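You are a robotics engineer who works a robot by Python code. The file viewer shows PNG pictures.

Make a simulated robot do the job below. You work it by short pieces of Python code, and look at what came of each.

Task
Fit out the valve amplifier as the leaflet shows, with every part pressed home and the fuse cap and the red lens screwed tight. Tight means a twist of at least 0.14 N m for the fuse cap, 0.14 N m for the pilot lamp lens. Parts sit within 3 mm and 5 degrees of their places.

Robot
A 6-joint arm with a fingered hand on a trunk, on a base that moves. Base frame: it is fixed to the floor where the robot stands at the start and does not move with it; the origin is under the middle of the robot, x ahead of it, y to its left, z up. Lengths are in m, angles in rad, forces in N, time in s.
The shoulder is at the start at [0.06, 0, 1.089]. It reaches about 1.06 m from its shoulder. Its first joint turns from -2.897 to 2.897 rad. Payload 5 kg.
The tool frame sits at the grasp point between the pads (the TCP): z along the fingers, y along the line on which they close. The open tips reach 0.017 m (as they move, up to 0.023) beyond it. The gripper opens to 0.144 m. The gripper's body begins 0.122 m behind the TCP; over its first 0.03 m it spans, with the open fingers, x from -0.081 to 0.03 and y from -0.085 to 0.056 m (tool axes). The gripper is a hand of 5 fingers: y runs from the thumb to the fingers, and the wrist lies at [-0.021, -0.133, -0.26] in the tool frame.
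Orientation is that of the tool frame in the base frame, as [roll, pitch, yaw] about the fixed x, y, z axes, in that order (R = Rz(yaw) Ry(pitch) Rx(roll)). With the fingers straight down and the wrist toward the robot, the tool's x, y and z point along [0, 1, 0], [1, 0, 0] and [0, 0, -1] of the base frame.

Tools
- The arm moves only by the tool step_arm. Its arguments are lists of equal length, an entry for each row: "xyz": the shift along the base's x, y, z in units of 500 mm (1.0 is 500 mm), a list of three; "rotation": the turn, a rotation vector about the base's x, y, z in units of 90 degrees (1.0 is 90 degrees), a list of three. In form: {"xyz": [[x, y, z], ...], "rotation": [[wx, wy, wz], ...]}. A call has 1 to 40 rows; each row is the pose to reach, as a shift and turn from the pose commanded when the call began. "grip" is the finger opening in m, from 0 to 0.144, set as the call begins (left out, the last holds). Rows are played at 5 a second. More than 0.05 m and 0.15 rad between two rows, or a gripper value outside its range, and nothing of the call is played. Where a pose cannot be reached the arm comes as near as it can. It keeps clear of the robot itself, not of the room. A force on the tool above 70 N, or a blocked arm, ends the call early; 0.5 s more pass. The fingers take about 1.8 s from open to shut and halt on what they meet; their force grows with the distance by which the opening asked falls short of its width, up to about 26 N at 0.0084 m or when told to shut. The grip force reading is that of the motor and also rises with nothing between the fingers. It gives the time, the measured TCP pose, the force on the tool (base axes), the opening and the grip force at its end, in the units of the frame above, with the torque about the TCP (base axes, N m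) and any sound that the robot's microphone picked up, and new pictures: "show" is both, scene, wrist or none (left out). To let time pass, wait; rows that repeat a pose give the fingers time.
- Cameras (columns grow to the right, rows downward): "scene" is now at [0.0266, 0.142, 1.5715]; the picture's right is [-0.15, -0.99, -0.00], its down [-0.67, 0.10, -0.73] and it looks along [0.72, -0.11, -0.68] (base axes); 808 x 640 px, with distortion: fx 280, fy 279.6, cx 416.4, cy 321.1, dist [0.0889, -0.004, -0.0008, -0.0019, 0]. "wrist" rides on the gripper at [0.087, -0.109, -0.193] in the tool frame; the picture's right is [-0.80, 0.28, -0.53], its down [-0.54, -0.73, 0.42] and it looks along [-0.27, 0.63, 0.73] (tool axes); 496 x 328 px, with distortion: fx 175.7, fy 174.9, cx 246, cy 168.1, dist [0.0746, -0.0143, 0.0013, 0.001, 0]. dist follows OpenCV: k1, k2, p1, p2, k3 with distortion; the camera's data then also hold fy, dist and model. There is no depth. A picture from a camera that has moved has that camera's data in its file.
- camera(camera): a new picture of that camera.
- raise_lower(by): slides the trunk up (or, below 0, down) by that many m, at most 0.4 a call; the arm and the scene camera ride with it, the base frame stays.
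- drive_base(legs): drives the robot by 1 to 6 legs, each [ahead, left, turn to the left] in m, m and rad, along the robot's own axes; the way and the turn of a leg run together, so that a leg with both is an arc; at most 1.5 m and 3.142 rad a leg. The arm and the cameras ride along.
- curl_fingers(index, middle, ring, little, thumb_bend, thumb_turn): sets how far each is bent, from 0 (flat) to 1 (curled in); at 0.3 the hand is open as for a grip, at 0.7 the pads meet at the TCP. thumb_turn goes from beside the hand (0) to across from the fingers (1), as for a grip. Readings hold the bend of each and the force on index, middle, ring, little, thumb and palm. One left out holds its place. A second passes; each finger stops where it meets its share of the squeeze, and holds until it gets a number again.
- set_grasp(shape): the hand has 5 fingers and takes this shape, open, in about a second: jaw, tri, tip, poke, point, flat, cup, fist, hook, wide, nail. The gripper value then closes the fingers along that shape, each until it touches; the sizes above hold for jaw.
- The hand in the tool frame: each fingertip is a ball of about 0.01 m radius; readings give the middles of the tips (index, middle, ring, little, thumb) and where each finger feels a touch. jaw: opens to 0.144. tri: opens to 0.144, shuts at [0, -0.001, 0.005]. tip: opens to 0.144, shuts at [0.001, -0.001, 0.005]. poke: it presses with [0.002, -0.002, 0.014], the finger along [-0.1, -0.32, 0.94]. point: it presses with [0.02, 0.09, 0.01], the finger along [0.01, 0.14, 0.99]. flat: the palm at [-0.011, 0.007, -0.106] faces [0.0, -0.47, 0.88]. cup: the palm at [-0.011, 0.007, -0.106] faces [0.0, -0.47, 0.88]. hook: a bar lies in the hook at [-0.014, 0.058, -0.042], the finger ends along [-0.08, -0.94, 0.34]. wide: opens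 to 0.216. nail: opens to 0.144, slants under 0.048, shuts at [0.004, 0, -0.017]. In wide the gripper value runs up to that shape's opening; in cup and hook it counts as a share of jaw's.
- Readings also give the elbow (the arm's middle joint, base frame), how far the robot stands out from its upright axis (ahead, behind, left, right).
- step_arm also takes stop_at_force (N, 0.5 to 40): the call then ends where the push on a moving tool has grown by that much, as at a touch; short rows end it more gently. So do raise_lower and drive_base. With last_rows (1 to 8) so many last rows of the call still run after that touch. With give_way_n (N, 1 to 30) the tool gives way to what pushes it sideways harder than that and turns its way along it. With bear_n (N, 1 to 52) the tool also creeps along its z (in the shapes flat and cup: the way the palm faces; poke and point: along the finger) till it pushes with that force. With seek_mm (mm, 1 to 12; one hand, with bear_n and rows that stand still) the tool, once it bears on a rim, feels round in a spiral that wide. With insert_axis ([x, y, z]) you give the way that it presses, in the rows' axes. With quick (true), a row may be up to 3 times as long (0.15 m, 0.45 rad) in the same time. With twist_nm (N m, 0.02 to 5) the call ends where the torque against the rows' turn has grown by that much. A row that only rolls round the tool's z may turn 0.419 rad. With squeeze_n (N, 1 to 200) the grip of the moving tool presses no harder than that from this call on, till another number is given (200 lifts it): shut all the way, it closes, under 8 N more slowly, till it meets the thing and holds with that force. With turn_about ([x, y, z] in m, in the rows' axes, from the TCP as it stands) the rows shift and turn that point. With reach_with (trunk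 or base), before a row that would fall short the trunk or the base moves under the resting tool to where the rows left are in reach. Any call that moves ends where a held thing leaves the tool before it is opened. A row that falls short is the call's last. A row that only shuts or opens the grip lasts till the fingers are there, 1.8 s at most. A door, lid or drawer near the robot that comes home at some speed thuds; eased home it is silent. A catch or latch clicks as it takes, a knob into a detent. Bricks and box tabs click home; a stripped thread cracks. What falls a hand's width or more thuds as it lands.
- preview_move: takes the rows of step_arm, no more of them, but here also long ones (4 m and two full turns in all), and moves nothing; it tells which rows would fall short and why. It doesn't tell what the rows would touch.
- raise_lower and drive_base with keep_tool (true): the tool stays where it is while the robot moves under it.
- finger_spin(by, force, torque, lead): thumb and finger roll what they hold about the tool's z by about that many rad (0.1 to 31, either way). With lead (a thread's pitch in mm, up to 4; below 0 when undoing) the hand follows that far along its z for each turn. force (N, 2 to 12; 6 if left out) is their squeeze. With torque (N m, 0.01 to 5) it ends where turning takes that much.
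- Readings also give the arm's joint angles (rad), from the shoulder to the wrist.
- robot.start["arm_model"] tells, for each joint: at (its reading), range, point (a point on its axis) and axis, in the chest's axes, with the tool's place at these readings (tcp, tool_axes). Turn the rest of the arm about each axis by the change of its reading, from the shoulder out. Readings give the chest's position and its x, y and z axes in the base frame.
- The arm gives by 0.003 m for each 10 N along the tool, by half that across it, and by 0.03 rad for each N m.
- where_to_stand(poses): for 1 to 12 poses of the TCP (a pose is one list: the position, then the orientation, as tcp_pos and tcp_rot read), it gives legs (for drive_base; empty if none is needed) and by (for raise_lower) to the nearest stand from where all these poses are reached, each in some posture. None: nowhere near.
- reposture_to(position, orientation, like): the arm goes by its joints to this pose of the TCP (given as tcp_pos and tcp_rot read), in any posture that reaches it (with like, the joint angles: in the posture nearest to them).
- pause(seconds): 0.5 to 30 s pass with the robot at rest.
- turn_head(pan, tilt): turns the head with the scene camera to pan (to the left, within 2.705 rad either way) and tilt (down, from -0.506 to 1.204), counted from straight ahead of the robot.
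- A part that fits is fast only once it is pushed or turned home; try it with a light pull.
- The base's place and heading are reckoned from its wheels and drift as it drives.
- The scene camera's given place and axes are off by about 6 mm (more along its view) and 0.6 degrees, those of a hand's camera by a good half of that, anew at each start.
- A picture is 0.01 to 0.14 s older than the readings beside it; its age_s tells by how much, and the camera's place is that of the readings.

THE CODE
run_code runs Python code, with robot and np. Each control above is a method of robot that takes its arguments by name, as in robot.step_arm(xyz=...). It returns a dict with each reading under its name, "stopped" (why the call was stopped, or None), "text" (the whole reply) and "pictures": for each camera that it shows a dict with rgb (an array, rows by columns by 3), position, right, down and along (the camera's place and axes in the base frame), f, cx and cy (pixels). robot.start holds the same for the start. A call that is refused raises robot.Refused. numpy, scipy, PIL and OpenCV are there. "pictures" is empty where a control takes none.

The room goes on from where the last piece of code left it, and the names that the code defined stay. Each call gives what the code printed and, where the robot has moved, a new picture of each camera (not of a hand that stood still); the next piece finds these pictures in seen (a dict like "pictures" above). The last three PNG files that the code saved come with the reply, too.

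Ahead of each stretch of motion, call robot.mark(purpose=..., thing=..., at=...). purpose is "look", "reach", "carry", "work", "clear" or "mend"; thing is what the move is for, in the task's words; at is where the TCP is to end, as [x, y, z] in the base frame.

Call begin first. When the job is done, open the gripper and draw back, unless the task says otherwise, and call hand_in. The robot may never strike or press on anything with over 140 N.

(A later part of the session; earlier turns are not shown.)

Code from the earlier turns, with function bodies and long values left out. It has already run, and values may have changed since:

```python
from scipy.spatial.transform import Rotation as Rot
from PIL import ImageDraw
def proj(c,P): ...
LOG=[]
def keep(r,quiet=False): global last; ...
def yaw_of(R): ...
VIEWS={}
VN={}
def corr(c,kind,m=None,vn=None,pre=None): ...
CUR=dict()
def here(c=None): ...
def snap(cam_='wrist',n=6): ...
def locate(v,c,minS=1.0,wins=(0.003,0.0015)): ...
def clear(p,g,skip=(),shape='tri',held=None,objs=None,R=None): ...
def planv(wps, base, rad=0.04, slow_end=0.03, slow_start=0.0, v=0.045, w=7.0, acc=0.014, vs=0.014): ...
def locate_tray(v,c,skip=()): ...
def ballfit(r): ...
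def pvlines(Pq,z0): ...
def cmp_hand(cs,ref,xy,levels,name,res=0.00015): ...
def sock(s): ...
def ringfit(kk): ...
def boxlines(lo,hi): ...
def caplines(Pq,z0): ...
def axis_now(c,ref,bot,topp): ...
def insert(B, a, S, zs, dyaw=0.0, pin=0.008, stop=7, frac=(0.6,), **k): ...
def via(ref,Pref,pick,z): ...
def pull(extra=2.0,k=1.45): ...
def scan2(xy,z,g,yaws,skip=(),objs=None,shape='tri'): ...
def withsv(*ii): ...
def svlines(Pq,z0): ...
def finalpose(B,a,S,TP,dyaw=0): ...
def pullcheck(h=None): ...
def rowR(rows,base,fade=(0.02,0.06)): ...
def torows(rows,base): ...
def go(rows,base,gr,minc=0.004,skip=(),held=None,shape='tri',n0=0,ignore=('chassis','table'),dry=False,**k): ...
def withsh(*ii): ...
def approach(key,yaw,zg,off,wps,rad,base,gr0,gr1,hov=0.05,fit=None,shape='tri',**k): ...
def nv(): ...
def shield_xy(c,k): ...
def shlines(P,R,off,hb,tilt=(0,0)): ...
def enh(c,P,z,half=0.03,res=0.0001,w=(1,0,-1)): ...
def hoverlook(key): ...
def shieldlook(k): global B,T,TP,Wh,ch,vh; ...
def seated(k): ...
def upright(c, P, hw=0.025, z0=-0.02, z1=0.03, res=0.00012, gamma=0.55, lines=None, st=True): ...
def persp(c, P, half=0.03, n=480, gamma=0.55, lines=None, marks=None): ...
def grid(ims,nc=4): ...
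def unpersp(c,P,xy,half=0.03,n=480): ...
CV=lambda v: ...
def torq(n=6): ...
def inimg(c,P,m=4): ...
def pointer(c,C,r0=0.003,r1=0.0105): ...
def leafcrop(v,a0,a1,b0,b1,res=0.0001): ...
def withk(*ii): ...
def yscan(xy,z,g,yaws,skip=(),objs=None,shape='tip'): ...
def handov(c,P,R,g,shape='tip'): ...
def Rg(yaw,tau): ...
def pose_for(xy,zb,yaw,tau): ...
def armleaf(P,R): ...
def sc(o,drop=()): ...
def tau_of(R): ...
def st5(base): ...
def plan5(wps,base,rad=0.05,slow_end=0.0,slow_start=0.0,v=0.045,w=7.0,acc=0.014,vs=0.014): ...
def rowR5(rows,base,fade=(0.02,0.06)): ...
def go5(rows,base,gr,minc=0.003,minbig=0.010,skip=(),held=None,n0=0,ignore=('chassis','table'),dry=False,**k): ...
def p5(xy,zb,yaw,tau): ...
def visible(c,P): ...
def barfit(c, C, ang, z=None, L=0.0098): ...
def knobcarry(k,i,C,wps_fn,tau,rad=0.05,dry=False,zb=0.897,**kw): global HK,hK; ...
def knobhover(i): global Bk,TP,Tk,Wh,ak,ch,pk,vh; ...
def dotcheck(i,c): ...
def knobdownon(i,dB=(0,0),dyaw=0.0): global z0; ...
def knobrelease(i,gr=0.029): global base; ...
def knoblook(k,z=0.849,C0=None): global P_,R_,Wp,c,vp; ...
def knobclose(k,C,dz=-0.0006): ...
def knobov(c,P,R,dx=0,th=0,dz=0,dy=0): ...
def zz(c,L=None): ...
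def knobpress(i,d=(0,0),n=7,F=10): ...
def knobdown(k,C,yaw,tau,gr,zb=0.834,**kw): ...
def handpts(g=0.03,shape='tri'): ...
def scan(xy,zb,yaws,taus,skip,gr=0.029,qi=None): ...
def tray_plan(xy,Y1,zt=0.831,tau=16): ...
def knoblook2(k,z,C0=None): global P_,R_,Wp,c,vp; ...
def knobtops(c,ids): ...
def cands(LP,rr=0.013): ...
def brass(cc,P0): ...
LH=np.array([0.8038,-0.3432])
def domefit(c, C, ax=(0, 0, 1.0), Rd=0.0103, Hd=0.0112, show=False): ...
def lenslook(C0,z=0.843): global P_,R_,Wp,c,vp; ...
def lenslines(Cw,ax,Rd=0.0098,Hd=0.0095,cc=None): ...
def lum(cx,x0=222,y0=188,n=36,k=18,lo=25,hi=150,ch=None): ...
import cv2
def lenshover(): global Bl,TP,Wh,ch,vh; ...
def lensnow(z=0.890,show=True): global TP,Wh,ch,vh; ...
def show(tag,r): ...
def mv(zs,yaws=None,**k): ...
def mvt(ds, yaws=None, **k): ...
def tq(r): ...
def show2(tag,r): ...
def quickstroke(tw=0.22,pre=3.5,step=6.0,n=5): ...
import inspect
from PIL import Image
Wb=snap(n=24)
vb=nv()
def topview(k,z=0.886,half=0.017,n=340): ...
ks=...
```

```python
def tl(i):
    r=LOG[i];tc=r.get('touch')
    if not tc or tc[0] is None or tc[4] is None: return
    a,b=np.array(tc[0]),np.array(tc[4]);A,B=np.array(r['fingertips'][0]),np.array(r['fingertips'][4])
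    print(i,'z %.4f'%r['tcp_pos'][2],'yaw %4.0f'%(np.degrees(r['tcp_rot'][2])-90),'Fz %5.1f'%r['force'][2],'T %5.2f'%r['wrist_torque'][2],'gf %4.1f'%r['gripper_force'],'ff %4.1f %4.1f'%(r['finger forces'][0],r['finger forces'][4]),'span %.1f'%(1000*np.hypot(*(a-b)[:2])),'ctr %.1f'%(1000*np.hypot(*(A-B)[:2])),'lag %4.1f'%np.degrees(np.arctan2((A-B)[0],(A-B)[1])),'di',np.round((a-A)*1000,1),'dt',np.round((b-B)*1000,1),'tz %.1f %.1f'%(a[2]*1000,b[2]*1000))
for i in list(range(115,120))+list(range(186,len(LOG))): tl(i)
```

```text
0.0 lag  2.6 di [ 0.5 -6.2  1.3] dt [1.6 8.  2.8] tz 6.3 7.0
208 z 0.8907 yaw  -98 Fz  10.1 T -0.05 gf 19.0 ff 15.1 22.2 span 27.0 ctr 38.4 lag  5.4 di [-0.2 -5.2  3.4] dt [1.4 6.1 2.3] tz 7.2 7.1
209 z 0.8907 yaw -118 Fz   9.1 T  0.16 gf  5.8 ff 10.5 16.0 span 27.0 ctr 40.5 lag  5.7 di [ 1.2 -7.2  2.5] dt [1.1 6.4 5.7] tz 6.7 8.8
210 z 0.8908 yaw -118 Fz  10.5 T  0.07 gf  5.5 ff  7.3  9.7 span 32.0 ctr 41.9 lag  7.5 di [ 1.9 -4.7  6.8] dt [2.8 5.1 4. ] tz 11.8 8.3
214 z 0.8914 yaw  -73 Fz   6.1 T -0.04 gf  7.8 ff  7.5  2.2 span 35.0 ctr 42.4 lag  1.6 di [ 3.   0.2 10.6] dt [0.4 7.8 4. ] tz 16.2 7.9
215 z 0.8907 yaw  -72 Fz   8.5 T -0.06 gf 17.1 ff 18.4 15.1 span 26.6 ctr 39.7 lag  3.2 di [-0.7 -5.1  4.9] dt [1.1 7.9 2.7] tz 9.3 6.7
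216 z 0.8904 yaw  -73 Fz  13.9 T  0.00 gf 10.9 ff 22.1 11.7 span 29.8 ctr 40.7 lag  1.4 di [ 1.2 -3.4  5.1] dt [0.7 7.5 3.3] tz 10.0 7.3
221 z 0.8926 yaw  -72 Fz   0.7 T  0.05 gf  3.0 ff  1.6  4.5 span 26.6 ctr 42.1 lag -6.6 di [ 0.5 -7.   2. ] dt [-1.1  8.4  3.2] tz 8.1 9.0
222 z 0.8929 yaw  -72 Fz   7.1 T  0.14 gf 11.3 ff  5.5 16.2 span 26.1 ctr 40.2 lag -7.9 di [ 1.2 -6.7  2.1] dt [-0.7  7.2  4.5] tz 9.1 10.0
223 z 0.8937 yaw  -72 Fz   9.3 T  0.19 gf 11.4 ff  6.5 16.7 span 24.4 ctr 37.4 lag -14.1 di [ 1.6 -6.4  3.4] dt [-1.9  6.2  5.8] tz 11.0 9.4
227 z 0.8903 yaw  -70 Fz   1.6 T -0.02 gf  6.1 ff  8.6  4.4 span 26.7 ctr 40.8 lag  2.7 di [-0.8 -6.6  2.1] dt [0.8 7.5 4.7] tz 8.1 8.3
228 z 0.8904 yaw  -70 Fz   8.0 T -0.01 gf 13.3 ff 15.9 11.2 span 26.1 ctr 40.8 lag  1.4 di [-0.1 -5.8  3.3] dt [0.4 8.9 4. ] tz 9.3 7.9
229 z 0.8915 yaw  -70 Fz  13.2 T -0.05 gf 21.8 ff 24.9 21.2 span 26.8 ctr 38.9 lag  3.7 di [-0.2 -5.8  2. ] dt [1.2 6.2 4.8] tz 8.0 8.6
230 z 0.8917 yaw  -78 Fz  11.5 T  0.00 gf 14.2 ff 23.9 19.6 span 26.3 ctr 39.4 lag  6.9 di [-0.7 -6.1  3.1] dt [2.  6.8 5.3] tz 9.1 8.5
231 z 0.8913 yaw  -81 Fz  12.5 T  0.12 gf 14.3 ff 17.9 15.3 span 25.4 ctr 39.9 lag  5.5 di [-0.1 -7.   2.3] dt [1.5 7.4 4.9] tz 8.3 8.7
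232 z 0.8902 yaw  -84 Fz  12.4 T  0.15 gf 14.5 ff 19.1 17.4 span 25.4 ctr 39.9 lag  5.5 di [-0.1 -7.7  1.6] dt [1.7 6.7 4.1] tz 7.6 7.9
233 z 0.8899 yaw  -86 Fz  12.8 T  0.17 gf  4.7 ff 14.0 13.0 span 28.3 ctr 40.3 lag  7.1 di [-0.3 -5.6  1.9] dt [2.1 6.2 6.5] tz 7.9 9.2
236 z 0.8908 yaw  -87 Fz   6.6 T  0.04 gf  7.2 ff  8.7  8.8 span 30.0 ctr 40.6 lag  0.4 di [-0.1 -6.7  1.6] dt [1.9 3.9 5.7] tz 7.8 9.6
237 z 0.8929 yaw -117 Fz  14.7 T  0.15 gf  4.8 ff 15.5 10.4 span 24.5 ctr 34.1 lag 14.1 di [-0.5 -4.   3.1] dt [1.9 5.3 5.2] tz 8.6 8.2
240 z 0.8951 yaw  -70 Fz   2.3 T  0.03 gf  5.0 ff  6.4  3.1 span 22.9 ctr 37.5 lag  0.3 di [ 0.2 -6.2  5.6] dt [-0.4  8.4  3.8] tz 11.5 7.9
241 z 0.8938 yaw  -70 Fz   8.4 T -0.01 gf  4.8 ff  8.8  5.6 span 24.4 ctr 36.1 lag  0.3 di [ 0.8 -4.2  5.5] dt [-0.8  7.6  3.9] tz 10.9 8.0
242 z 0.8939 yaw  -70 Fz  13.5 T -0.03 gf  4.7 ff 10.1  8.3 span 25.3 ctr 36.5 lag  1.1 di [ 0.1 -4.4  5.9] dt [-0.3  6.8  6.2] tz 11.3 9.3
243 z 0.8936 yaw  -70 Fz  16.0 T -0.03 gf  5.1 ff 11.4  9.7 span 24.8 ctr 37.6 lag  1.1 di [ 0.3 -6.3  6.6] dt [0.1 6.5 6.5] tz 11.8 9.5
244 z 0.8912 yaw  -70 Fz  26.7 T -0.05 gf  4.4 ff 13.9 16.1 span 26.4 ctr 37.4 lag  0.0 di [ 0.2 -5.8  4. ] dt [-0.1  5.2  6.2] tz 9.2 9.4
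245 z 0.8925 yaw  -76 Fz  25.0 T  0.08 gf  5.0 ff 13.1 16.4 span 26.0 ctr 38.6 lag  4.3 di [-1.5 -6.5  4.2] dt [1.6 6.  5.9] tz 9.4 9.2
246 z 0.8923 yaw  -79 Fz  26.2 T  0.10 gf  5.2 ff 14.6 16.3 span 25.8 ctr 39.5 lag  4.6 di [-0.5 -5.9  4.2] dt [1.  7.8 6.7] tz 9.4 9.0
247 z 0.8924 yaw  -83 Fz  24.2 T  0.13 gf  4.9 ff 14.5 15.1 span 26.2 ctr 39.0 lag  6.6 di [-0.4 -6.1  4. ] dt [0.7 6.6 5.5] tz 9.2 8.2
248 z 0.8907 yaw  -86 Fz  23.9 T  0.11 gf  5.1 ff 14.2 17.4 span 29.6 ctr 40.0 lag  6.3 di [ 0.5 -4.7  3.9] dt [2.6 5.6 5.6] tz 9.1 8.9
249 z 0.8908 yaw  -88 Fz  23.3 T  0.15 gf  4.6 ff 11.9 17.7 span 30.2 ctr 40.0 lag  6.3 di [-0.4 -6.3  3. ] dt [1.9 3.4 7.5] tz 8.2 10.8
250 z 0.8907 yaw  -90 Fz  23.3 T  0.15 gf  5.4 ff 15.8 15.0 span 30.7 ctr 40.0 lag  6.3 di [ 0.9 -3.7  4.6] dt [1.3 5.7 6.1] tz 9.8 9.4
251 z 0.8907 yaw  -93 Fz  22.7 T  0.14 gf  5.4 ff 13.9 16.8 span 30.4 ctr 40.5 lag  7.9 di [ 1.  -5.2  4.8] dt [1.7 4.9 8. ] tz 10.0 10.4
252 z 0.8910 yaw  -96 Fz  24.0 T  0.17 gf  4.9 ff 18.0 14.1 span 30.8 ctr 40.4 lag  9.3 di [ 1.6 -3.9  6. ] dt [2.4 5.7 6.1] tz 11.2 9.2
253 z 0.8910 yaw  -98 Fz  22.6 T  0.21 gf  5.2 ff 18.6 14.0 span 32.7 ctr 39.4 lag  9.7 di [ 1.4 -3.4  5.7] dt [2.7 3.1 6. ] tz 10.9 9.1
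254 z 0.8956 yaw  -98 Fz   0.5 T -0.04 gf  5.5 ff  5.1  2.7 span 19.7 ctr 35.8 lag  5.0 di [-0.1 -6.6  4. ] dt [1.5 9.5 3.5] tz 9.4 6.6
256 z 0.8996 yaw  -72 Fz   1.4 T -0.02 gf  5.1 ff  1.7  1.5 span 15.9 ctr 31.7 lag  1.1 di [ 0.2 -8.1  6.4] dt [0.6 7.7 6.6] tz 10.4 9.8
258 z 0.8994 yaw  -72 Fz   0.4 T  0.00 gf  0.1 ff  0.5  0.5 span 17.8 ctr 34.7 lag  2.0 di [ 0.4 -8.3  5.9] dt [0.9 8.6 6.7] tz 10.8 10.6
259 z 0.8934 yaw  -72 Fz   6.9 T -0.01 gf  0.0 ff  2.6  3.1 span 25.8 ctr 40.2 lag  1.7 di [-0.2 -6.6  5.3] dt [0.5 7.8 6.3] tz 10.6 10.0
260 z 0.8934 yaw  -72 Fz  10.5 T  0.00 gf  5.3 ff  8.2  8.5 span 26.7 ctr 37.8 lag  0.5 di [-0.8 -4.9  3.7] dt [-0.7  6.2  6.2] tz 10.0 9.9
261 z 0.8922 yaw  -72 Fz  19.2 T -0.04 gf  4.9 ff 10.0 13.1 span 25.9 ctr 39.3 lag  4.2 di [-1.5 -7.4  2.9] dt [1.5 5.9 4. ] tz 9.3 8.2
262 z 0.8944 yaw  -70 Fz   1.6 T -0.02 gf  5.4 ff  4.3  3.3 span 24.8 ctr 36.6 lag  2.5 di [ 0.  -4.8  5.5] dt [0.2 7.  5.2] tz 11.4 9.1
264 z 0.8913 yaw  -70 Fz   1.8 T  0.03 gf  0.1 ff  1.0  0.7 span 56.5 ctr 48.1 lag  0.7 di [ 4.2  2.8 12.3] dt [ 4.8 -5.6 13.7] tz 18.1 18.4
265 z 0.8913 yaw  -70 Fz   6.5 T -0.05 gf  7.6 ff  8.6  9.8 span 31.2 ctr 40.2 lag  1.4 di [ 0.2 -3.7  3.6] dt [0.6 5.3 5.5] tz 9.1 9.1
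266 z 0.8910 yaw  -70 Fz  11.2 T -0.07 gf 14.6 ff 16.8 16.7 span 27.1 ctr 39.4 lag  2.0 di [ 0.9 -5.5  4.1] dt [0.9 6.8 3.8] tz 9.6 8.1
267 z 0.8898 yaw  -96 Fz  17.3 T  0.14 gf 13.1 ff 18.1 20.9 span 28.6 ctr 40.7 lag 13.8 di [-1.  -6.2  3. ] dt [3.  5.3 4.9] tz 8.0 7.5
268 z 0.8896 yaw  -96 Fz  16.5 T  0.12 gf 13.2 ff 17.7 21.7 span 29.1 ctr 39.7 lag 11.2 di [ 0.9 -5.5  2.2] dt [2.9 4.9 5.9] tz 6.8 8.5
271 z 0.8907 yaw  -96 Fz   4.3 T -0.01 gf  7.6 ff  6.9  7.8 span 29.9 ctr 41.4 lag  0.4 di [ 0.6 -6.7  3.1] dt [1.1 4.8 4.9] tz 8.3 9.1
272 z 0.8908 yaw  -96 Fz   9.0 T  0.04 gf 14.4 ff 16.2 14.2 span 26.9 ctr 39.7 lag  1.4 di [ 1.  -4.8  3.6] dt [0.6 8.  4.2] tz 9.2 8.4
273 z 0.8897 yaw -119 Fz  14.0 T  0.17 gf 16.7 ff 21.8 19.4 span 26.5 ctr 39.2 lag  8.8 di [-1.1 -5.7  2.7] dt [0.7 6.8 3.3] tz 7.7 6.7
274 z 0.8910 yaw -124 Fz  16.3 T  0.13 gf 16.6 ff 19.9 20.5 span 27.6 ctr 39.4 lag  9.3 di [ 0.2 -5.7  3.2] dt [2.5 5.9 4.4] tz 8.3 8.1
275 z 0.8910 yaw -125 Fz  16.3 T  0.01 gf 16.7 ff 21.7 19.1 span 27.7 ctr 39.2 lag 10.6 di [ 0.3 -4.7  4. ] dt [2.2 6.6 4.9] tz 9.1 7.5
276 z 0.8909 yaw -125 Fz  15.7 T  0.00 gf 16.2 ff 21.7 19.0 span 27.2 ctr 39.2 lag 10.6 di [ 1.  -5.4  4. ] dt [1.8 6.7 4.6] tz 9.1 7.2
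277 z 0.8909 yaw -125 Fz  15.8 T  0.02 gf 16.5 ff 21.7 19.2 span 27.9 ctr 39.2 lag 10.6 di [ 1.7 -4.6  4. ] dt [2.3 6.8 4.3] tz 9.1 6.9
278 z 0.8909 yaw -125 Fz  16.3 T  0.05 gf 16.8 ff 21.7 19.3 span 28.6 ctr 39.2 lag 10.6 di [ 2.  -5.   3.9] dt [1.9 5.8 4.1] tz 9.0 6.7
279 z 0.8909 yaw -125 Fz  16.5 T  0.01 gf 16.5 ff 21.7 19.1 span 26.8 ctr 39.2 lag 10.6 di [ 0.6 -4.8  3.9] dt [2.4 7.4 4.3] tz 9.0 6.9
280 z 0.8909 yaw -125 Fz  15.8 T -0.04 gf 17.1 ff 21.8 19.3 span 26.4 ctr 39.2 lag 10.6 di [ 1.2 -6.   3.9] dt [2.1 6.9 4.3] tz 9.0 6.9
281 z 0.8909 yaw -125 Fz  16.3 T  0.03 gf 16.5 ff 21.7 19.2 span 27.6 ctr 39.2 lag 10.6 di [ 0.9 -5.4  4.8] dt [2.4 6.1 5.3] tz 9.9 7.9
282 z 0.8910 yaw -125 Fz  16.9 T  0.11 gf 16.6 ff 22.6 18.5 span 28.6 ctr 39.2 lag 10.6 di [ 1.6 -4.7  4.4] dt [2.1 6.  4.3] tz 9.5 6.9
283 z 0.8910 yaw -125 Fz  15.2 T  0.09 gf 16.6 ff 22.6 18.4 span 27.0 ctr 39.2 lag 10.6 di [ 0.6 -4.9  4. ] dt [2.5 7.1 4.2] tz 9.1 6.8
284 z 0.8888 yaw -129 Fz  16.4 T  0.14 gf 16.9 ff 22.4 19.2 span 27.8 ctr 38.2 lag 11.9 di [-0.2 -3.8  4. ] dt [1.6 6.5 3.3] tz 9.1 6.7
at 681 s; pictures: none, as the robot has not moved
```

```python
for i in [199,201,202,205,207,209,215,216,227,229,231,233,236,237,244,247,253,265,266,267,271,272,273,274,278,284]:
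    r=LOG[i];R=Rot.from_euler('xyz',r['tcp_rot']).as_matrix();tc=r['touch']
    A,B=np.array(r['fingertips'][0]),np.array(r['fingertips'][4]);a,b=np.array(tc[0]),np.array(tc[4])
    print(i,'index side up %.1f deg'%np.degrees(R[2,1]),'x side up %.1f'%np.degrees(R[2,0]),'centre z: i %.4f t %.4f'%((np.array(r['tcp_pos'])+R@A)[2],(np.array(r['tcp_pos'])+R@B)[2]),'gf',r['gripper_force'],'Ftool',np.round(R.T@np.array(r['force']),1),'T',r['wrist_torque'][2],'lens in tool (reading)',np.round(1000*R.T@(np.r_[LH,0.8835]-np.array(r['tcp_pos'])),1),'xi %.1f xt %.1f'%(A[0]*1000,B[0]*1000),'mid touch x %.1f'%((a[0]+b[0])*500))
print(CUR)
```

```text
199 index side up -0.2 deg x side up 0.1 centre z: i 0.8858 t 0.8872 gf 7.3 Ftool [-2.2 -1.5 -6.1] T -0.02 lens in tool (reading) [ 0.9 -0.2  7.6] xi 1.0 xt 0.2 mid touch x 1.8
201 index side up -0.2 deg x side up 0.1 centre z: i 0.8860 t 0.8877 gf 24.0 Ftool [ -2.8  -3.4 -12.5] T 0.01 lens in tool (reading) [0.9 0.3 7.3] xi 0.3 xt -0.2 mid touch x 0.8
202 index side up -0.1 deg x side up 0.2 centre z: i 0.8851 t 0.8863 gf 6.7 Ftool [ -2.3  -1.7 -12.9] T 0.15 lens in tool (reading) [-0.   0.6  6.3] xi 1.1 xt -1.9 mid touch x 1.6
205 index side up -0.4 deg x side up 0.1 centre z: i 0.8860 t 0.8867 gf 7.2 Ftool [-1.3 -2.3 -7.9] T 0.01 lens in tool (reading) [0.8 1.7 7.3] xi 1.1 xt -0.8 mid touch x 2.1
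207 index side up -0.4 deg x side up 0.1 centre z: i 0.8857 t 0.8867 gf 19.9 Ftool [-3.8 -4.8 -9.8] T -0.03 lens in tool (reading) [0.7 1.6 7.3] xi 0.4 xt -1.4 mid touch x 0.6
209 index side up -0.1 deg x side up 0.1 centre z: i 0.8864 t 0.8876 gf 5.8 Ftool [-2.4 -2.5 -9.1] T 0.16 lens in tool (reading) [0.7 1.1 7.2] xi 0.4 xt -3.6 mid touch x -0.5
215 index side up -0.0 deg x side up 0.2 centre z: i 0.8863 t 0.8867 gf 17.1 Ftool [-1.2  2.  -8.5] T -0.06 lens in tool (reading) [0.1 3.  7.2] xi 1.7 xt -0.5 mid touch x 0.8
216 index side up 0.1 deg x side up 0.5 centre z: i 0.8856 t 0.8863 gf 10.9 Ftool [ -2.7   1.9 -13.9] T 0.0 lens in tool (reading) [0.2 3.4 6.9] xi 0.5 xt -0.5 mid touch x 0.9
227 index side up 1.6 deg x side up -0.6 centre z: i 0.8848 t 0.8861 gf 6.1 Ftool [-0.2  3.7 -1.5] T -0.02 lens in tool (reading) [ 2.4 -0.4  6.8] xi 1.4 xt -0.5 mid touch x 0.5
229 index side up 1.9 deg x side up -0.3 centre z: i 0.8861 t 0.8871 gf 21.8 Ftool [ -3.6   2.9 -13.1] T -0.05 lens in tool (reading) [0.6 1.3 8. ] xi 1.4 xt -1.1 mid touch x 0.7
231 index side up 1.9 deg x side up 0.1 centre z: i 0.8859 t 0.8868 gf 14.3 Ftool [ -1.1   4.5 -12.4] T 0.12 lens in tool (reading) [0.4 1.3 7.8] xi 1.4 xt -2.4 mid touch x 0.2
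233 index side up 1.7 deg x side up 0.1 centre z: i 0.8845 t 0.8866 gf 4.7 Ftool [ -1.4   3.8 -12.7] T 0.17 lens in tool (reading) [1.2 0.5 6.4] xi 1.4 xt -3.6 mid touch x -0.2
236 index side up 1.4 deg x side up 0.1 centre z: i 0.8851 t 0.8864 gf 7.2 Ftool [ 0.6  2.2 -6.5] T 0.04 lens in tool (reading) [1.8 1.  7.3] xi 0.1 xt -0.2 mid touch x 0.8
237 index side up 2.0 deg x side up 0.4 centre z: i 0.8879 t 0.8892 gf 4.8 Ftool [  3.4   5.1 -14.5] T 0.15 lens in tool (reading) [-1.2 -0.1  9.4] xi 1.6 xt -6.7 mid touch x -1.8
244 index side up 1.7 deg x side up 0.6 centre z: i 0.8865 t 0.8874 gf 4.4 Ftool [ -1.9   0.7 -26.7] T -0.05 lens in tool (reading) [-0.8 -0.3  7.7] xi 0.5 xt 0.5 mid touch x 0.6
247 index side up 1.7 deg x side up 0.6 centre z: i 0.8877 t 0.8890 gf 4.9 Ftool [  2.4   1.  -24.2] T 0.13 lens in tool (reading) [-1.9 -0.3  8.9] xi 0.5 xt -4.0 mid touch x -1.6
253 index side up 1.4 deg x side up 1.0 centre z: i 0.8862 t 0.8873 gf 5.2 Ftool [  3.4   2.2 -22.5] T 0.21 lens in tool (reading) [-1.3 -0.7  7.5] xi 0.5 xt -6.1 mid touch x -0.7
265 index side up 0.3 deg x side up 0.0 centre z: i 0.8859 t 0.8876 gf 7.6 Ftool [-1.   1.1 -6.5] T -0.05 lens in tool (reading) [0.5 0.9 7.8] xi 1.4 xt 0.4 mid touch x 1.3
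266 index side up 0.4 deg x side up 0.1 centre z: i 0.8857 t 0.8865 gf 14.6 Ftool [ -2.9  -1.7 -11.2] T -0.07 lens in tool (reading) [0.6 0.9 7.5] xi 1.4 xt 0.0 mid touch x 1.6
267 index side up 0.5 deg x side up 0.5 centre z: i 0.8850 t 0.8870 gf 13.1 Ftool [  2.5   1.2 -17.3] T 0.14 lens in tool (reading) [ 0.5 -0.   6.3] xi 2.8 xt -6.9 mid touch x -1.1
271 index side up 0.3 deg x side up 0.1 centre z: i 0.8856 t 0.8864 gf 7.6 Ftool [ 0.3  0.2 -4.3] T -0.01 lens in tool (reading) [ 2.5 -0.1  7.2] xi 0.8 xt 0.5 mid touch x 1.5
272 index side up 0.4 deg x side up 0.1 centre z: i 0.8853 t 0.8864 gf 14.4 Ftool [-2.2  0.4 -9. ] T 0.04 lens in tool (reading) [ 2.6 -0.2  7.3] xi 1.5 xt 0.5 mid touch x 1.8
273 index side up 0.4 deg x side up 0.2 centre z: i 0.8848 t 0.8861 gf 16.7 Ftool [ -1.7   2.6 -14. ] T 0.17 lens in tool (reading) [-0.4  0.1  6.2] xi 1.4 xt -4.6 mid touch x -1.8
274 index side up 0.5 deg x side up 0.3 centre z: i 0.8861 t 0.8871 gf 16.6 Ftool [ -3.9   3.4 -16.3] T 0.13 lens in tool (reading) [3.2 0.4 7.5] xi 2.0 xt -4.4 mid touch x 0.2
278 index side up 0.3 deg x side up 0.1 centre z: i 0.8859 t 0.8882 gf 16.8 Ftool [ -3.2   2.7 -16.3] T 0.05 lens in tool (reading) [3.  0.1 7.4] xi 2.0 xt -5.2 mid touch x 0.4
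284 index side up 0.3 deg x side up 0.2 centre z: i 0.8838 t 0.8853 gf 16.9 Ftool [ -2.8   2.1 -16.4] T 0.14 lens in tool (reading) [2.5 0.9 5.3] xi 2.0 xt -5.9 mid touch x -1.2
{'P': array([ 0.8061, -0.3431,  0.8895]), 'R': array([[ 0.7762, -0.6305, -0.0021],
       [-0.6305, -0.7762, -0.0086],
       [ 0.0038,  0.008 , -1.    ]])}
at 681 s; pictures: none, as the robot has not moved
```

```python
def Rz_(d): return Rot.from_euler('z',d,degrees=True).as_matrix()
R96=Rz_(-95.9-yaw_of(CUR['R']))@CUR['R']
sh=np.zeros(3)
for y0,p,ph in [(0,[0.0012,-0.001,0.007],-24),(-24,[-0.0015,-0.0002,0.007],-5),(-29,[0.001,0.005,0.007],-4.5)]:
    pw=Rz_(y0)@R96@np.array(p);sh+=pw-Rz_(ph)@pw
d=-sh+R96@np.array([0.0035,0,0]);d[2]=0;print(sh,d)
for yaw in [-125,-115,-105,-96]:
    Ry=Rz_(yaw-yaw_of(CUR['R']))@CUR['R'];p=np.r_[0.8027+0.0035,-0.3435,0.8915]
    o=clear(np.r_[p,0],0.029,('lh',),'tip',None,R=Ry);print(yaw,[(k,round(v*1000)) for k,v in sorted(o.items(),key=lambda t:t[1]) if k not in('chassis','table')][:3])
robot.mark(purpose='work',thing='red pilot lamp lens',at=[0.8062,-0.3435,0.893])
zs=[0.005,0.010,0.0122]+[0.0122]*6;fr=[0,0,0.03,0.15,0.35,0.57,0.78,0.93,1.0]
r=keep(robot.step_arm(xyz=[((d*f+[0,0,z])/0.5).tolist() for z,f in zip(zs,fr)],rotation=[[0,0,33.5*f/90] for f in fr],grip=0.029),True)
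here();show2('back',r);print(CUR['P'])
try: lensnow(0.887)
except Exception as e: print(e)
```

```text
[0.0001 0.0003 0.    ] [ 0.0034 -0.0007  0.    ]
-125 [('K5', 15), ('S3', 18), ('fh', 19)]
-115 [('K5', 10), ('S3', 23), ('fh', 25)]
-105 [('K5', 7), ('fh', 30), ('S3', 30)]
-96 [('K5', 5), ('fh', 33), ('S3', 37)]
back 683.7 z 0.8945 yaw -96.0 F [-0.2, 0.8, -0.1] T [-0.01, 0.02, 0.02] w 0.0287 gf 0.0 ff 0.0 0.1 bend 0.61 0.62 
    tips [-0.0005, 0.0251, 0.0057] [-0.0004, -0.0268, 0.0039] touch None None None None
    twist about the lens 0.020 force in tool axes [-0.3 -0.8  0.1]
[ 0.8071 -0.3426  0.8923]
W176 pnp [-0.7 -0.7  0.9 -0.8  0.2 -1.2] rms 0.10 n 13
W176 [ 0.8064 -0.3433  0.8932] yaw -95.9 tilt [-0.5 -0.4] ring top z if centred 0.8879 side 0.80 dr 0.16 e 0.09 axis in tool [-0.0025  0.0001  0.005 ]
at 684 s; pictures: scene, wrist, a.png
```

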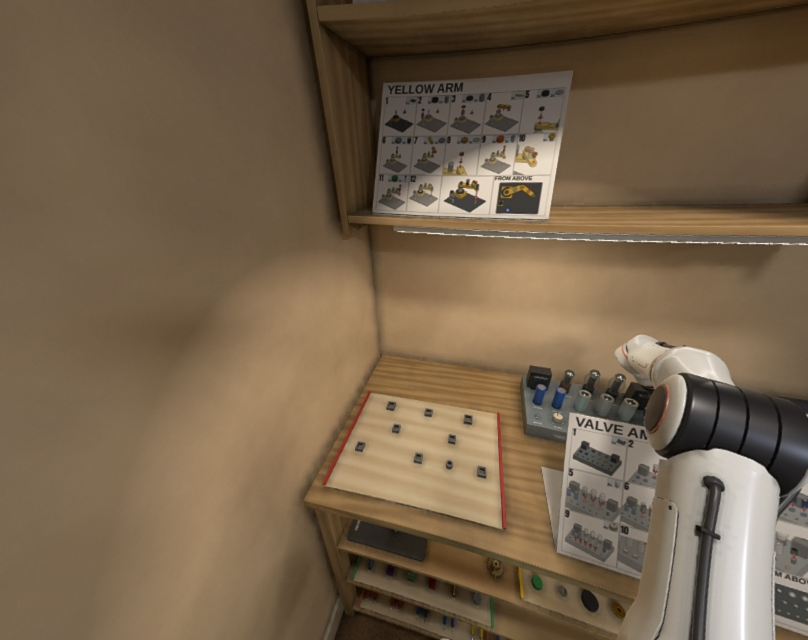

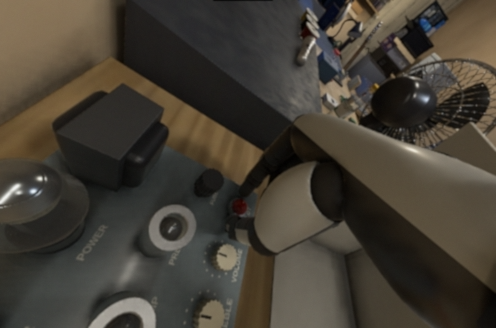

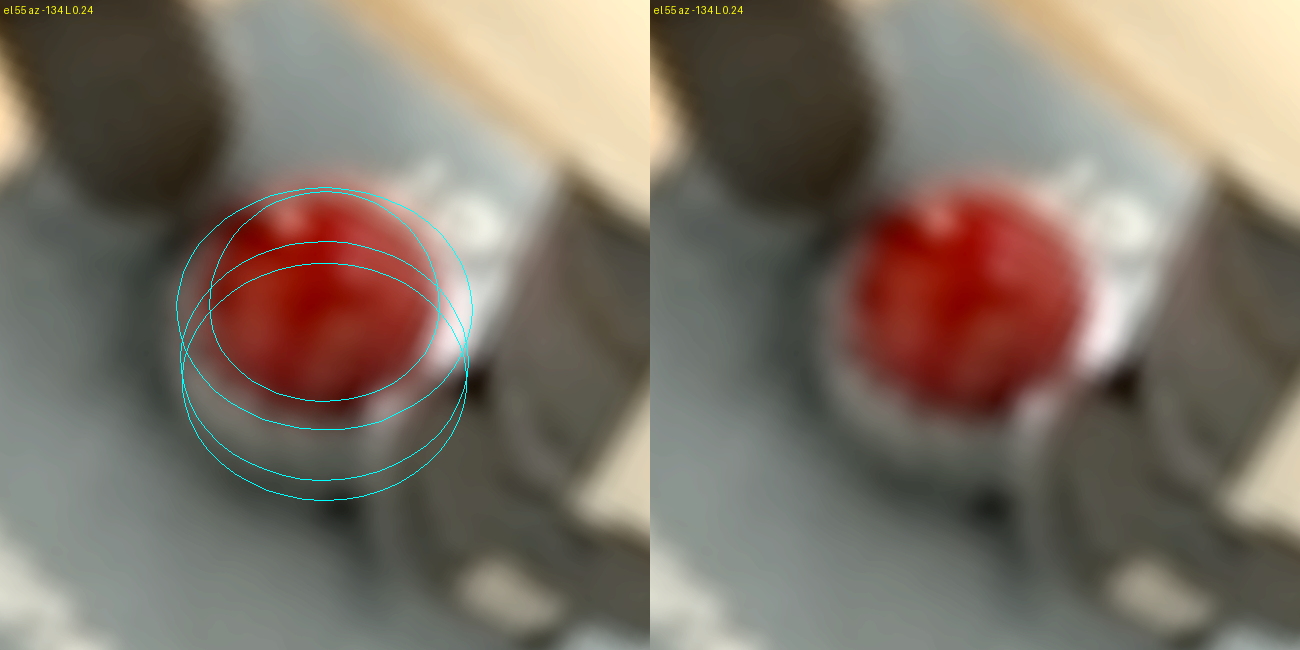

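```python
robot.mark(purpose='work',thing='red pilot lamp lens',at=[0.8062,-0.3435,0.890])
r=mvt([[0,0,1.6],[0,0,3.1]]);show2('down',r)
r=mvt([[0,0,0.7],[0,0,1.5],[0,0,2.2],[0,0,2.2]],grip=0.0,squeeze_n=7.5);show2('close',r)
if r['width']>0.0195 and r['gripper_force']>6.5:
    r=mvt([[0,0,1.3],[0,0,2.6]],grip=0.0,squeeze_n=15);show2('sq15',r)
here();print(CUR['P'])
```

```text
down 684.3 z 0.8912 yaw -96.1 F [-0.2, 0.5, -0.5] T [0.01, 0.01, -0.02] w 0.0287 gf 0.1 ff 0.1 0.0 bend 0.61 0.62 
    tips [-0.0005, 0.0251, 0.0057] [-0.0004, -0.0268, 0.0039] touch None None None None
    twist about the lens -0.020 force in tool axes [-0.2 -0.5  0.5]
close 686.2 z 0.8909 yaw -96.0 F [-0.2, 0.0, 3.4] T [-0.1, 0.01, 0.02] w 0.0204 gf 7.9 ff 10.3 7.0 bend 0.64 0.64 
    tips [0.0003, 0.0194, 0.0055] [-0.0003, -0.0214, 0.0047] touch [0.0005, 0.0135, 0.0097] [-0.0002, -0.0132, 0.0083] None None
    twist about the lens 0.020 force in tool axes [-0.2  0.  -3.4]
sq15 686.8 z 0.8909 yaw -96.0 F [-0.9, 0.8, 9.2] T [-0.03, 0.04, -0.02] w 0.0187 gf 15.1 ff 16.8 15.7 bend 0.64 0.65 
    tips [0.0003, 0.0194, 0.0055] [-0.0003, -0.0214, 0.0047] touch [0.0, 0.0138, 0.0084] [-0.0004, -0.0127, 0.0083] None None
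    twist about the lens -0.020 force in tool axes [-1.  -0.6 -9.2]
[ 0.8078 -0.3435  0.8914]
at 687 s; pictures: scene, wrist
```

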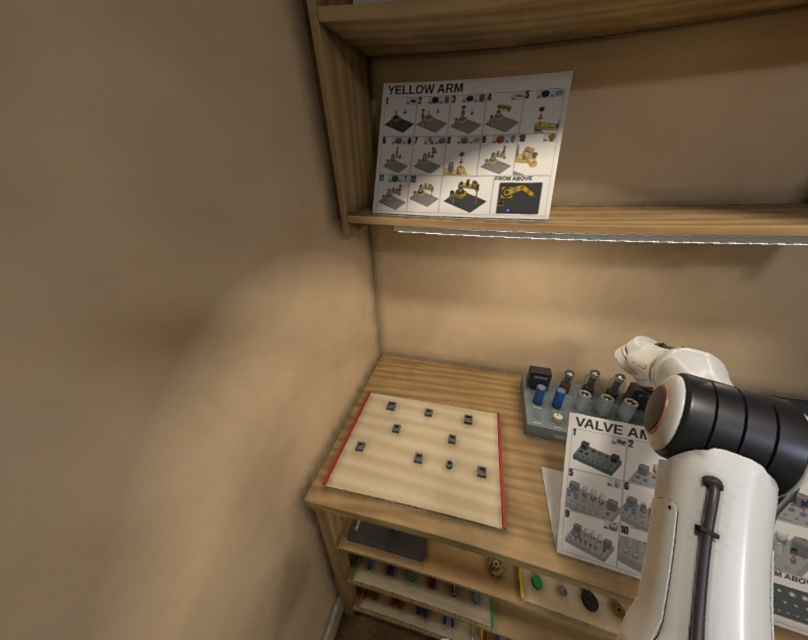

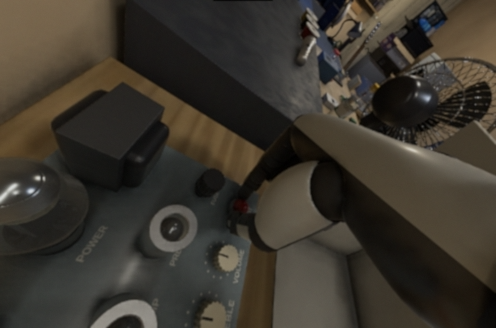

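```python
ta=(CUR['R']@np.array([-0.0005,0.005,0.007])).tolist()
r=mvt([[0,0,1.5],[0,0,2.6],[0,0,3.2],[0,0,3.5],[0,0,3.5],[0,0,3.5]],[-1,-4,-8,-12,-16,-19],grip=0.0,squeeze_n=25,turn_about=ta,twist_nm=0.24)
here();show2('stroke',r);print(CUR['P'])
```

```text
stroke 688.6 z 0.891 yaw -114.7 F [0.5, -3.2, 14.8] T [-0.07, 0.06, 0.18] w 0.0176 gf 14.8 ff 23.1 14.3 bend 0.65 0.65 
    tips [0.0003, 0.0194, 0.0055] [-0.0009, -0.0187, 0.0033] touch [-0.0009, 0.014, 0.0089] [-0.0035, -0.0122, 0.0069] None None
    twist about the lens 0.181 force in tool axes [  1.8   2.8 -14.8]
[ 0.811  -0.345   0.8905]
at 689 s; pictures: scene, wrist
```

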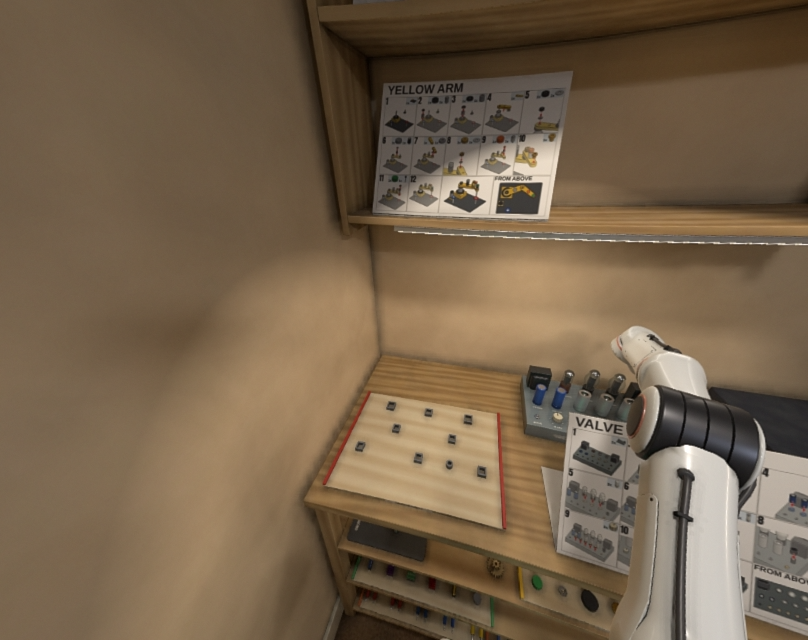

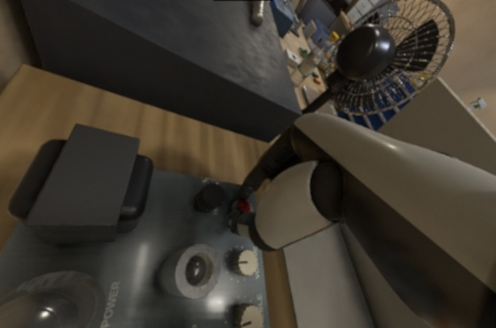

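```python
for k in range(2):
    ta=(CUR['R']@np.array([-0.004,0.0,0.007])).tolist()
    r=mvt([[0,0,0.1],[0,0,0.2]],[-2.5,-5],turn_about=ta)
    here();show2('on',r);print(CUR['P'])
    if tq(r)>0.22 or r['gripper_force']<10: break
```

```text
on 689.3 z 0.8905 yaw -119.7 F [5.9, -6.1, 13.5] T [-0.11, -0.02, 0.16] w 0.0173 gf 14.7 ff 22.7 13.4 bend 0.65 0.65 
    tips [0.0009, 0.0183, 0.0058] [0.0029, -0.0183, 0.0046] touch [-0.0003, 0.0128, 0.0085] [-0.001, -0.0109, 0.0074] None None
    twist about the lens 0.157 force in tool axes [  8.2   2.5 -13.4]
[ 0.8118 -0.3465  0.89  ]
on 690.1 z 0.8892 yaw -124.5 F [6.1, -7.3, 13.1] T [-0.11, -0.03, 0.12] w 0.0186 gf 14.6 ff 23.3 13.1 bend 0.66 0.65 
    tips [0.0009, 0.0176, 0.005] [0.0024, -0.019, 0.0026] touch [-0.0005, 0.0123, 0.0091] [-0.001, -0.0117, 0.0067] None None
    twist about the lens 0.117 force in tool axes [  9.3   2.7 -13. ]
[ 0.8131 -0.3474  0.8901]
at 690 s; pictures: scene, wrist
```

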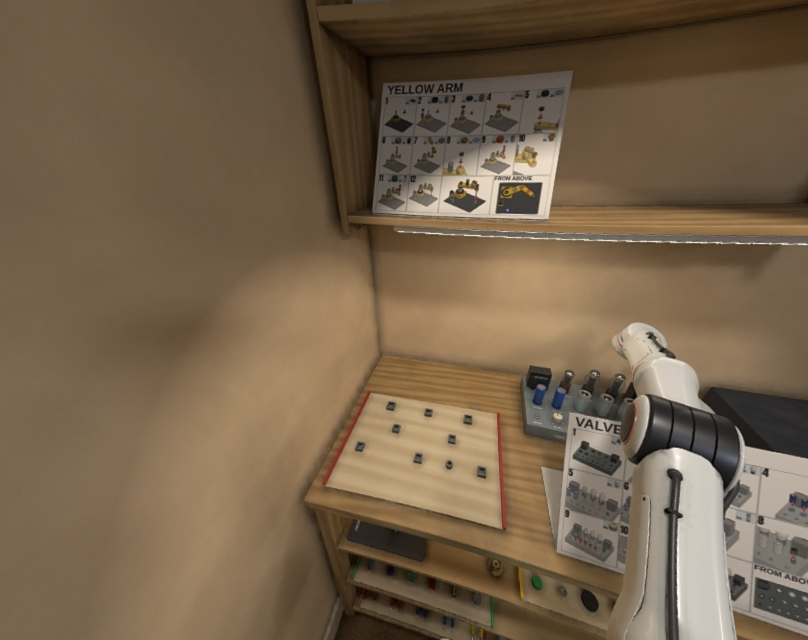

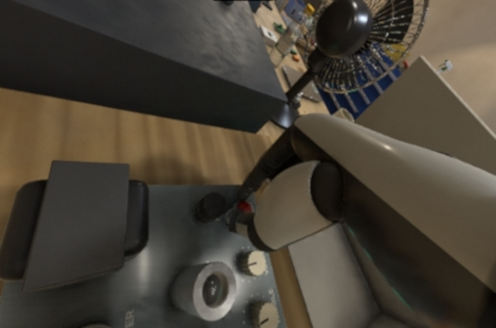

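```python
R96=Rz_(-96.0-yaw_of(CUR['R']))@CUR['R']
sh=np.zeros(3)
for y0,p,ph in [(0,[-0.0005,0.005,0.007],-19),(-19,[-0.004,0,0.007],-5),(-24,[-0.004,0,0.007],-5)]:
    pw=Rz_(y0)@R96@np.array(p);sh+=pw-Rz_(ph)@pw
# the presses went along the tilted tool z
zt=R96[:,2]*0.0118
d=-sh+R96@np.array([-0.0017,0,0])-zt;d[2]=0;print(sh,d)
robot.mark(purpose='work',thing='red pilot lamp lens',at=[0.8047,-0.3434,0.893])
zs=[0.005,0.010,0.0118]+[0.0118]*5;fr=[0,0,0.04,0.2,0.45,0.7,0.9,1.0]
r=keep(robot.step_arm(xyz=[((d*f+[0,0,z])/0.5).tolist() for z,f in zip(zs,fr)],rotation=[[0,0,29*f/90] for f in fr],grip=0.029),True)
here();show2('back',r);print(CUR['P'])
try: lensnow(0.887)
except Exception as e: print(e)
```

```text
[ 0.0012 -0.0012  0.    ] [-0.003   0.0015  0.    ]
back 692.2 z 0.8935 yaw -96.0 F [-0.3, 0.0, 1.4] T [0.0, -0.02, -0.02] w 0.0304 gf 0.0 ff 0.0 0.0 bend 0.61 0.62 
    tips [0.0004, 0.0245, 0.0047] [0.0001, -0.026, 0.004] touch None None None None
    twist about the lens -0.020 force in tool axes [-0.3  0.  -1.4]
[ 0.8046 -0.3417  0.8924]
W177 pnp [-0.6 -1.8  0.1 -0.6  0.4 -0.3] rms 0.10 n 13
W177 [ 0.8041 -0.3435  0.8925] yaw -96.0 tilt [-0.4 -0.2] ring top z if centred 0.8872 side 0.81 dr 0.38 e 0.10 axis in tool [-0.0003 -0.0003  0.005 ]
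at 692 s; pictures: scene, wrist, a.png
```

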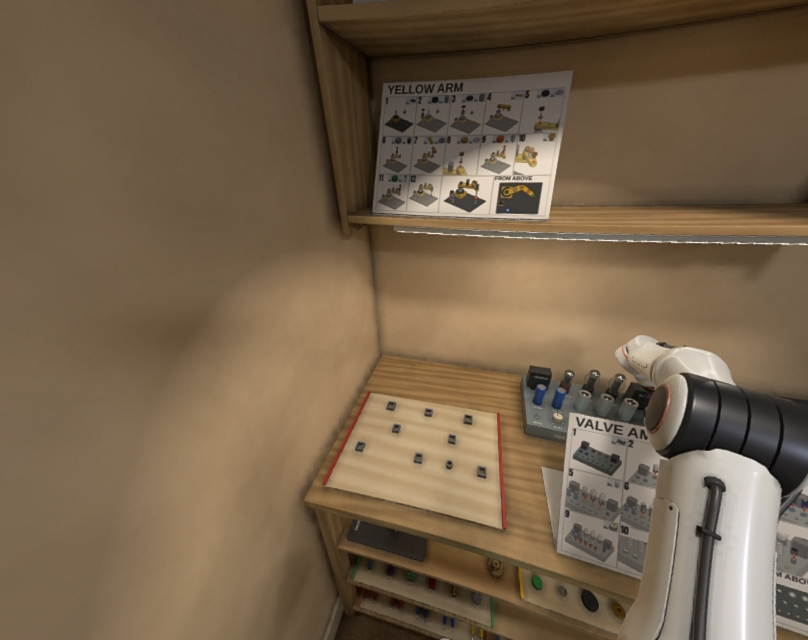

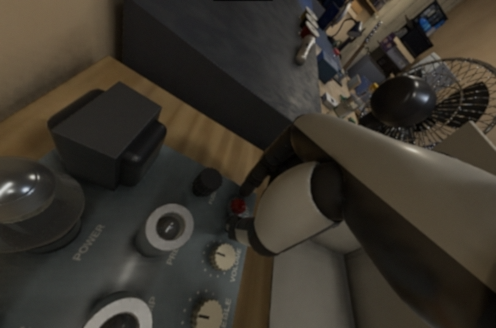

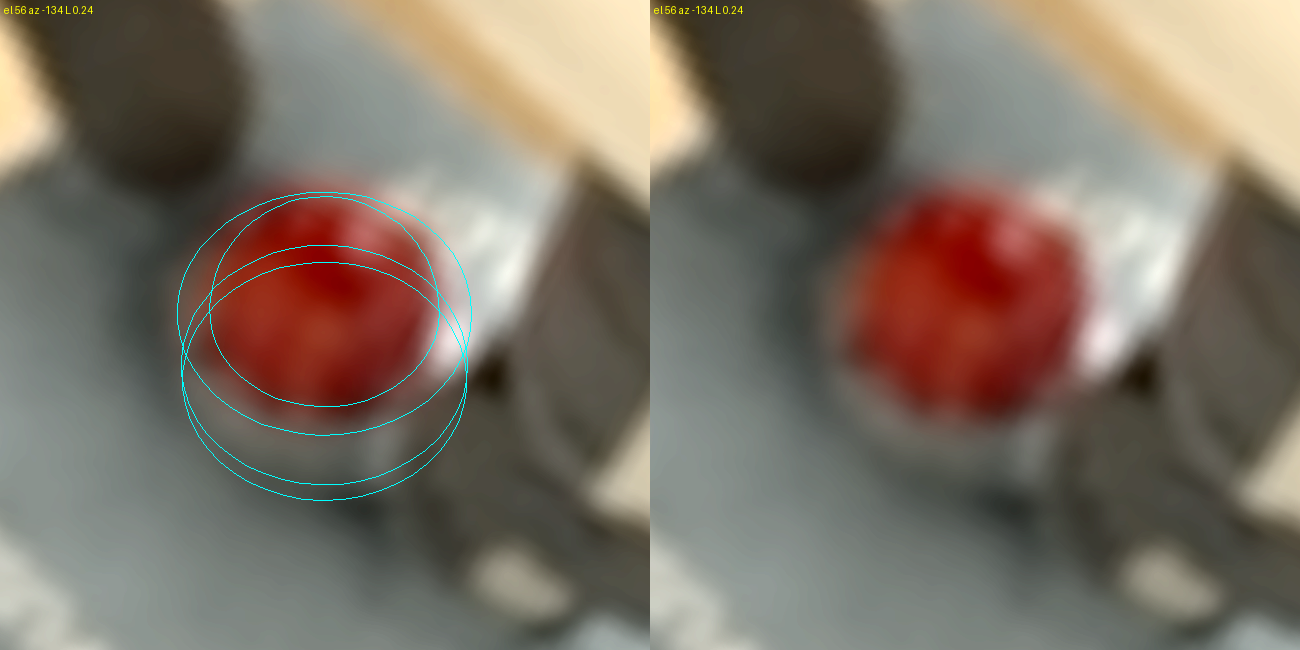

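```python
robot.mark(purpose='work',thing='red pilot lamp lens',at=[0.8046,-0.3435,0.890])
r=mvt([[0.3,0,1.5],[0.5,0,2.9]]);show2('down',r)
r=mvt([[0,0,0.7],[0,0,1.5],[0,0,2.2],[0,0,2.2]],grip=0.0,squeeze_n=7.5);show2('close',r)
if r['width']>0.0190 and r['gripper_force']>6.5:
    r=mvt([[0,0,1.3],[0,0,2.6]],grip=0.0,squeeze_n=15);show2('sq15',r)
    if r['gripper_force']>13:
        here();ta=(CUR['R']@np.array([0.0005,0.002,0.007])).tolist()
        r=mvt([[0,0.3,1.5],[0,0.6,2.6],[0,0.8,3.2],[0,0.8,3.5]],[-1,-4,-8,-11],grip=0.0,squeeze_n=25,turn_about=ta,twist_nm=0.26)
        here();show2('stroke',r)
here();print(CUR['P'])
```

```text
down 692.9 z 0.8918 yaw -96.3 F [0.0, 0.3, 0.8] T [0.0, -0.04, 0.01] w 0.029 gf 0.0 ff 0.1 0.0 bend 0.61 0.62 
    tips [0.0004, 0.0245, 0.0047] [0.0001, -0.0257, 0.0049] touch None None None None
    twist about the lens 0.010 force in tool axes [-0.  -0.3 -0.8]
close 694.8 z 0.8916 yaw -96.3 F [-0.2, 2.8, 5.2] T [0.08, 0.04, 0.0] w 0.0198 gf 7.1 ff 6.5 10.7 bend 0.64 0.65 
    tips [0.001, 0.0201, 0.0048] [0.0003, -0.0199, 0.0052] touch [0.0005, 0.0131, 0.0073] [-0.0002, -0.0154, 0.0093] None None
    twist about the lens -0.002 force in tool axes [-0.5 -2.7 -5.2]
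sq15 695.5 z 0.8916 yaw -96.2 F [-2.0, 3.0, 9.1] T [0.09, 0.02, -0.02] w 0.0178 gf 14.8 ff 13.5 18.0 bend 0.64 0.66 
    tips [0.0014, 0.0204, 0.0056] [-0.0004, -0.0204, 0.0041] touch [0.0, 0.0133, 0.0078] [-0.0003, -0.0142, 0.009] None None
    twist about the lens -0.021 force in tool axes [-2.4 -2.7 -9.1]
stroke 696.7 z 0.8899 yaw -106.7 F [-1.0, 1.6, 15.6] T [0.06, -0.01, 0.14] w 0.0179 gf 6.9 ff 12.3 15.6 bend 0.64 0.65 
    tips [0.0014, 0.0204, 0.0056] [-0.0032, -0.0209, 0.0039] touch [0.0011, 0.0147, 0.0098] [-0.0011, -0.0173, 0.011] None None
    twist about the lens 0.140 force in tool axes [ -1.4  -1.1 -15.6]
[ 0.809  -0.3435  0.89  ]
at 697 s; pictures: scene, wrist
```

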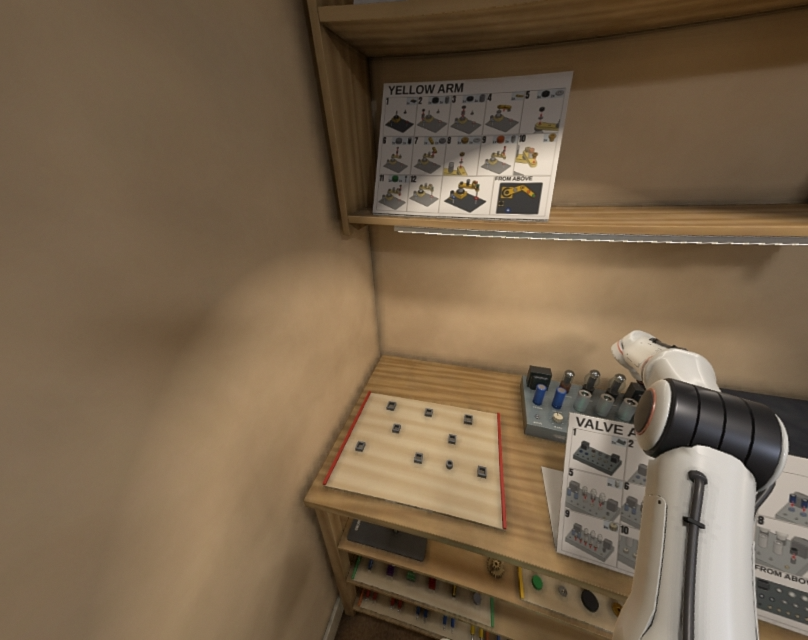

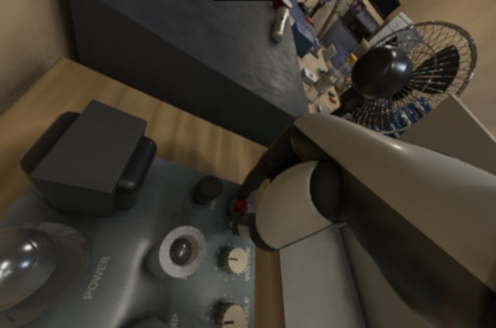

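```python
r=mvt([[0,0,-4.5],[-0.2,-0.6,-8.3],[-0.4,-1.4,-8.3],[-0.4,-1.4,-8.3]],grip=0.029);here();show2('open',r)
try: lensnow(0.887)
except Exception as e: print(e)
```

```text
open 697.9 z 0.8911 yaw -106.7 F [-0.8, 1.1, 0.2] T [0.01, 0.01, 0.01] w 0.0288 gf 0.0 ff 0.0 0.0 bend 0.61 0.62 
    tips [0.0007, 0.0251, 0.0057] [-0.0033, -0.0256, 0.0041] touch None None None None
    twist about the lens 0.010 force in tool axes [-1.1 -0.8 -0.2]
W178 pnp [-2.5 -0.8  0.5 -0.5  0.3 -0.7] rms 0.11 n 11
W178 [ 0.8051 -0.343   0.8906] yaw -106.9 tilt [-0.4 -0.5] ring top z if centred 0.8874 side 0.86 dr 0.21 e 0.11 axis in tool [-0.0011  0.0005  0.005 ]
at 698 s; pictures: scene, wrist, a.png
```

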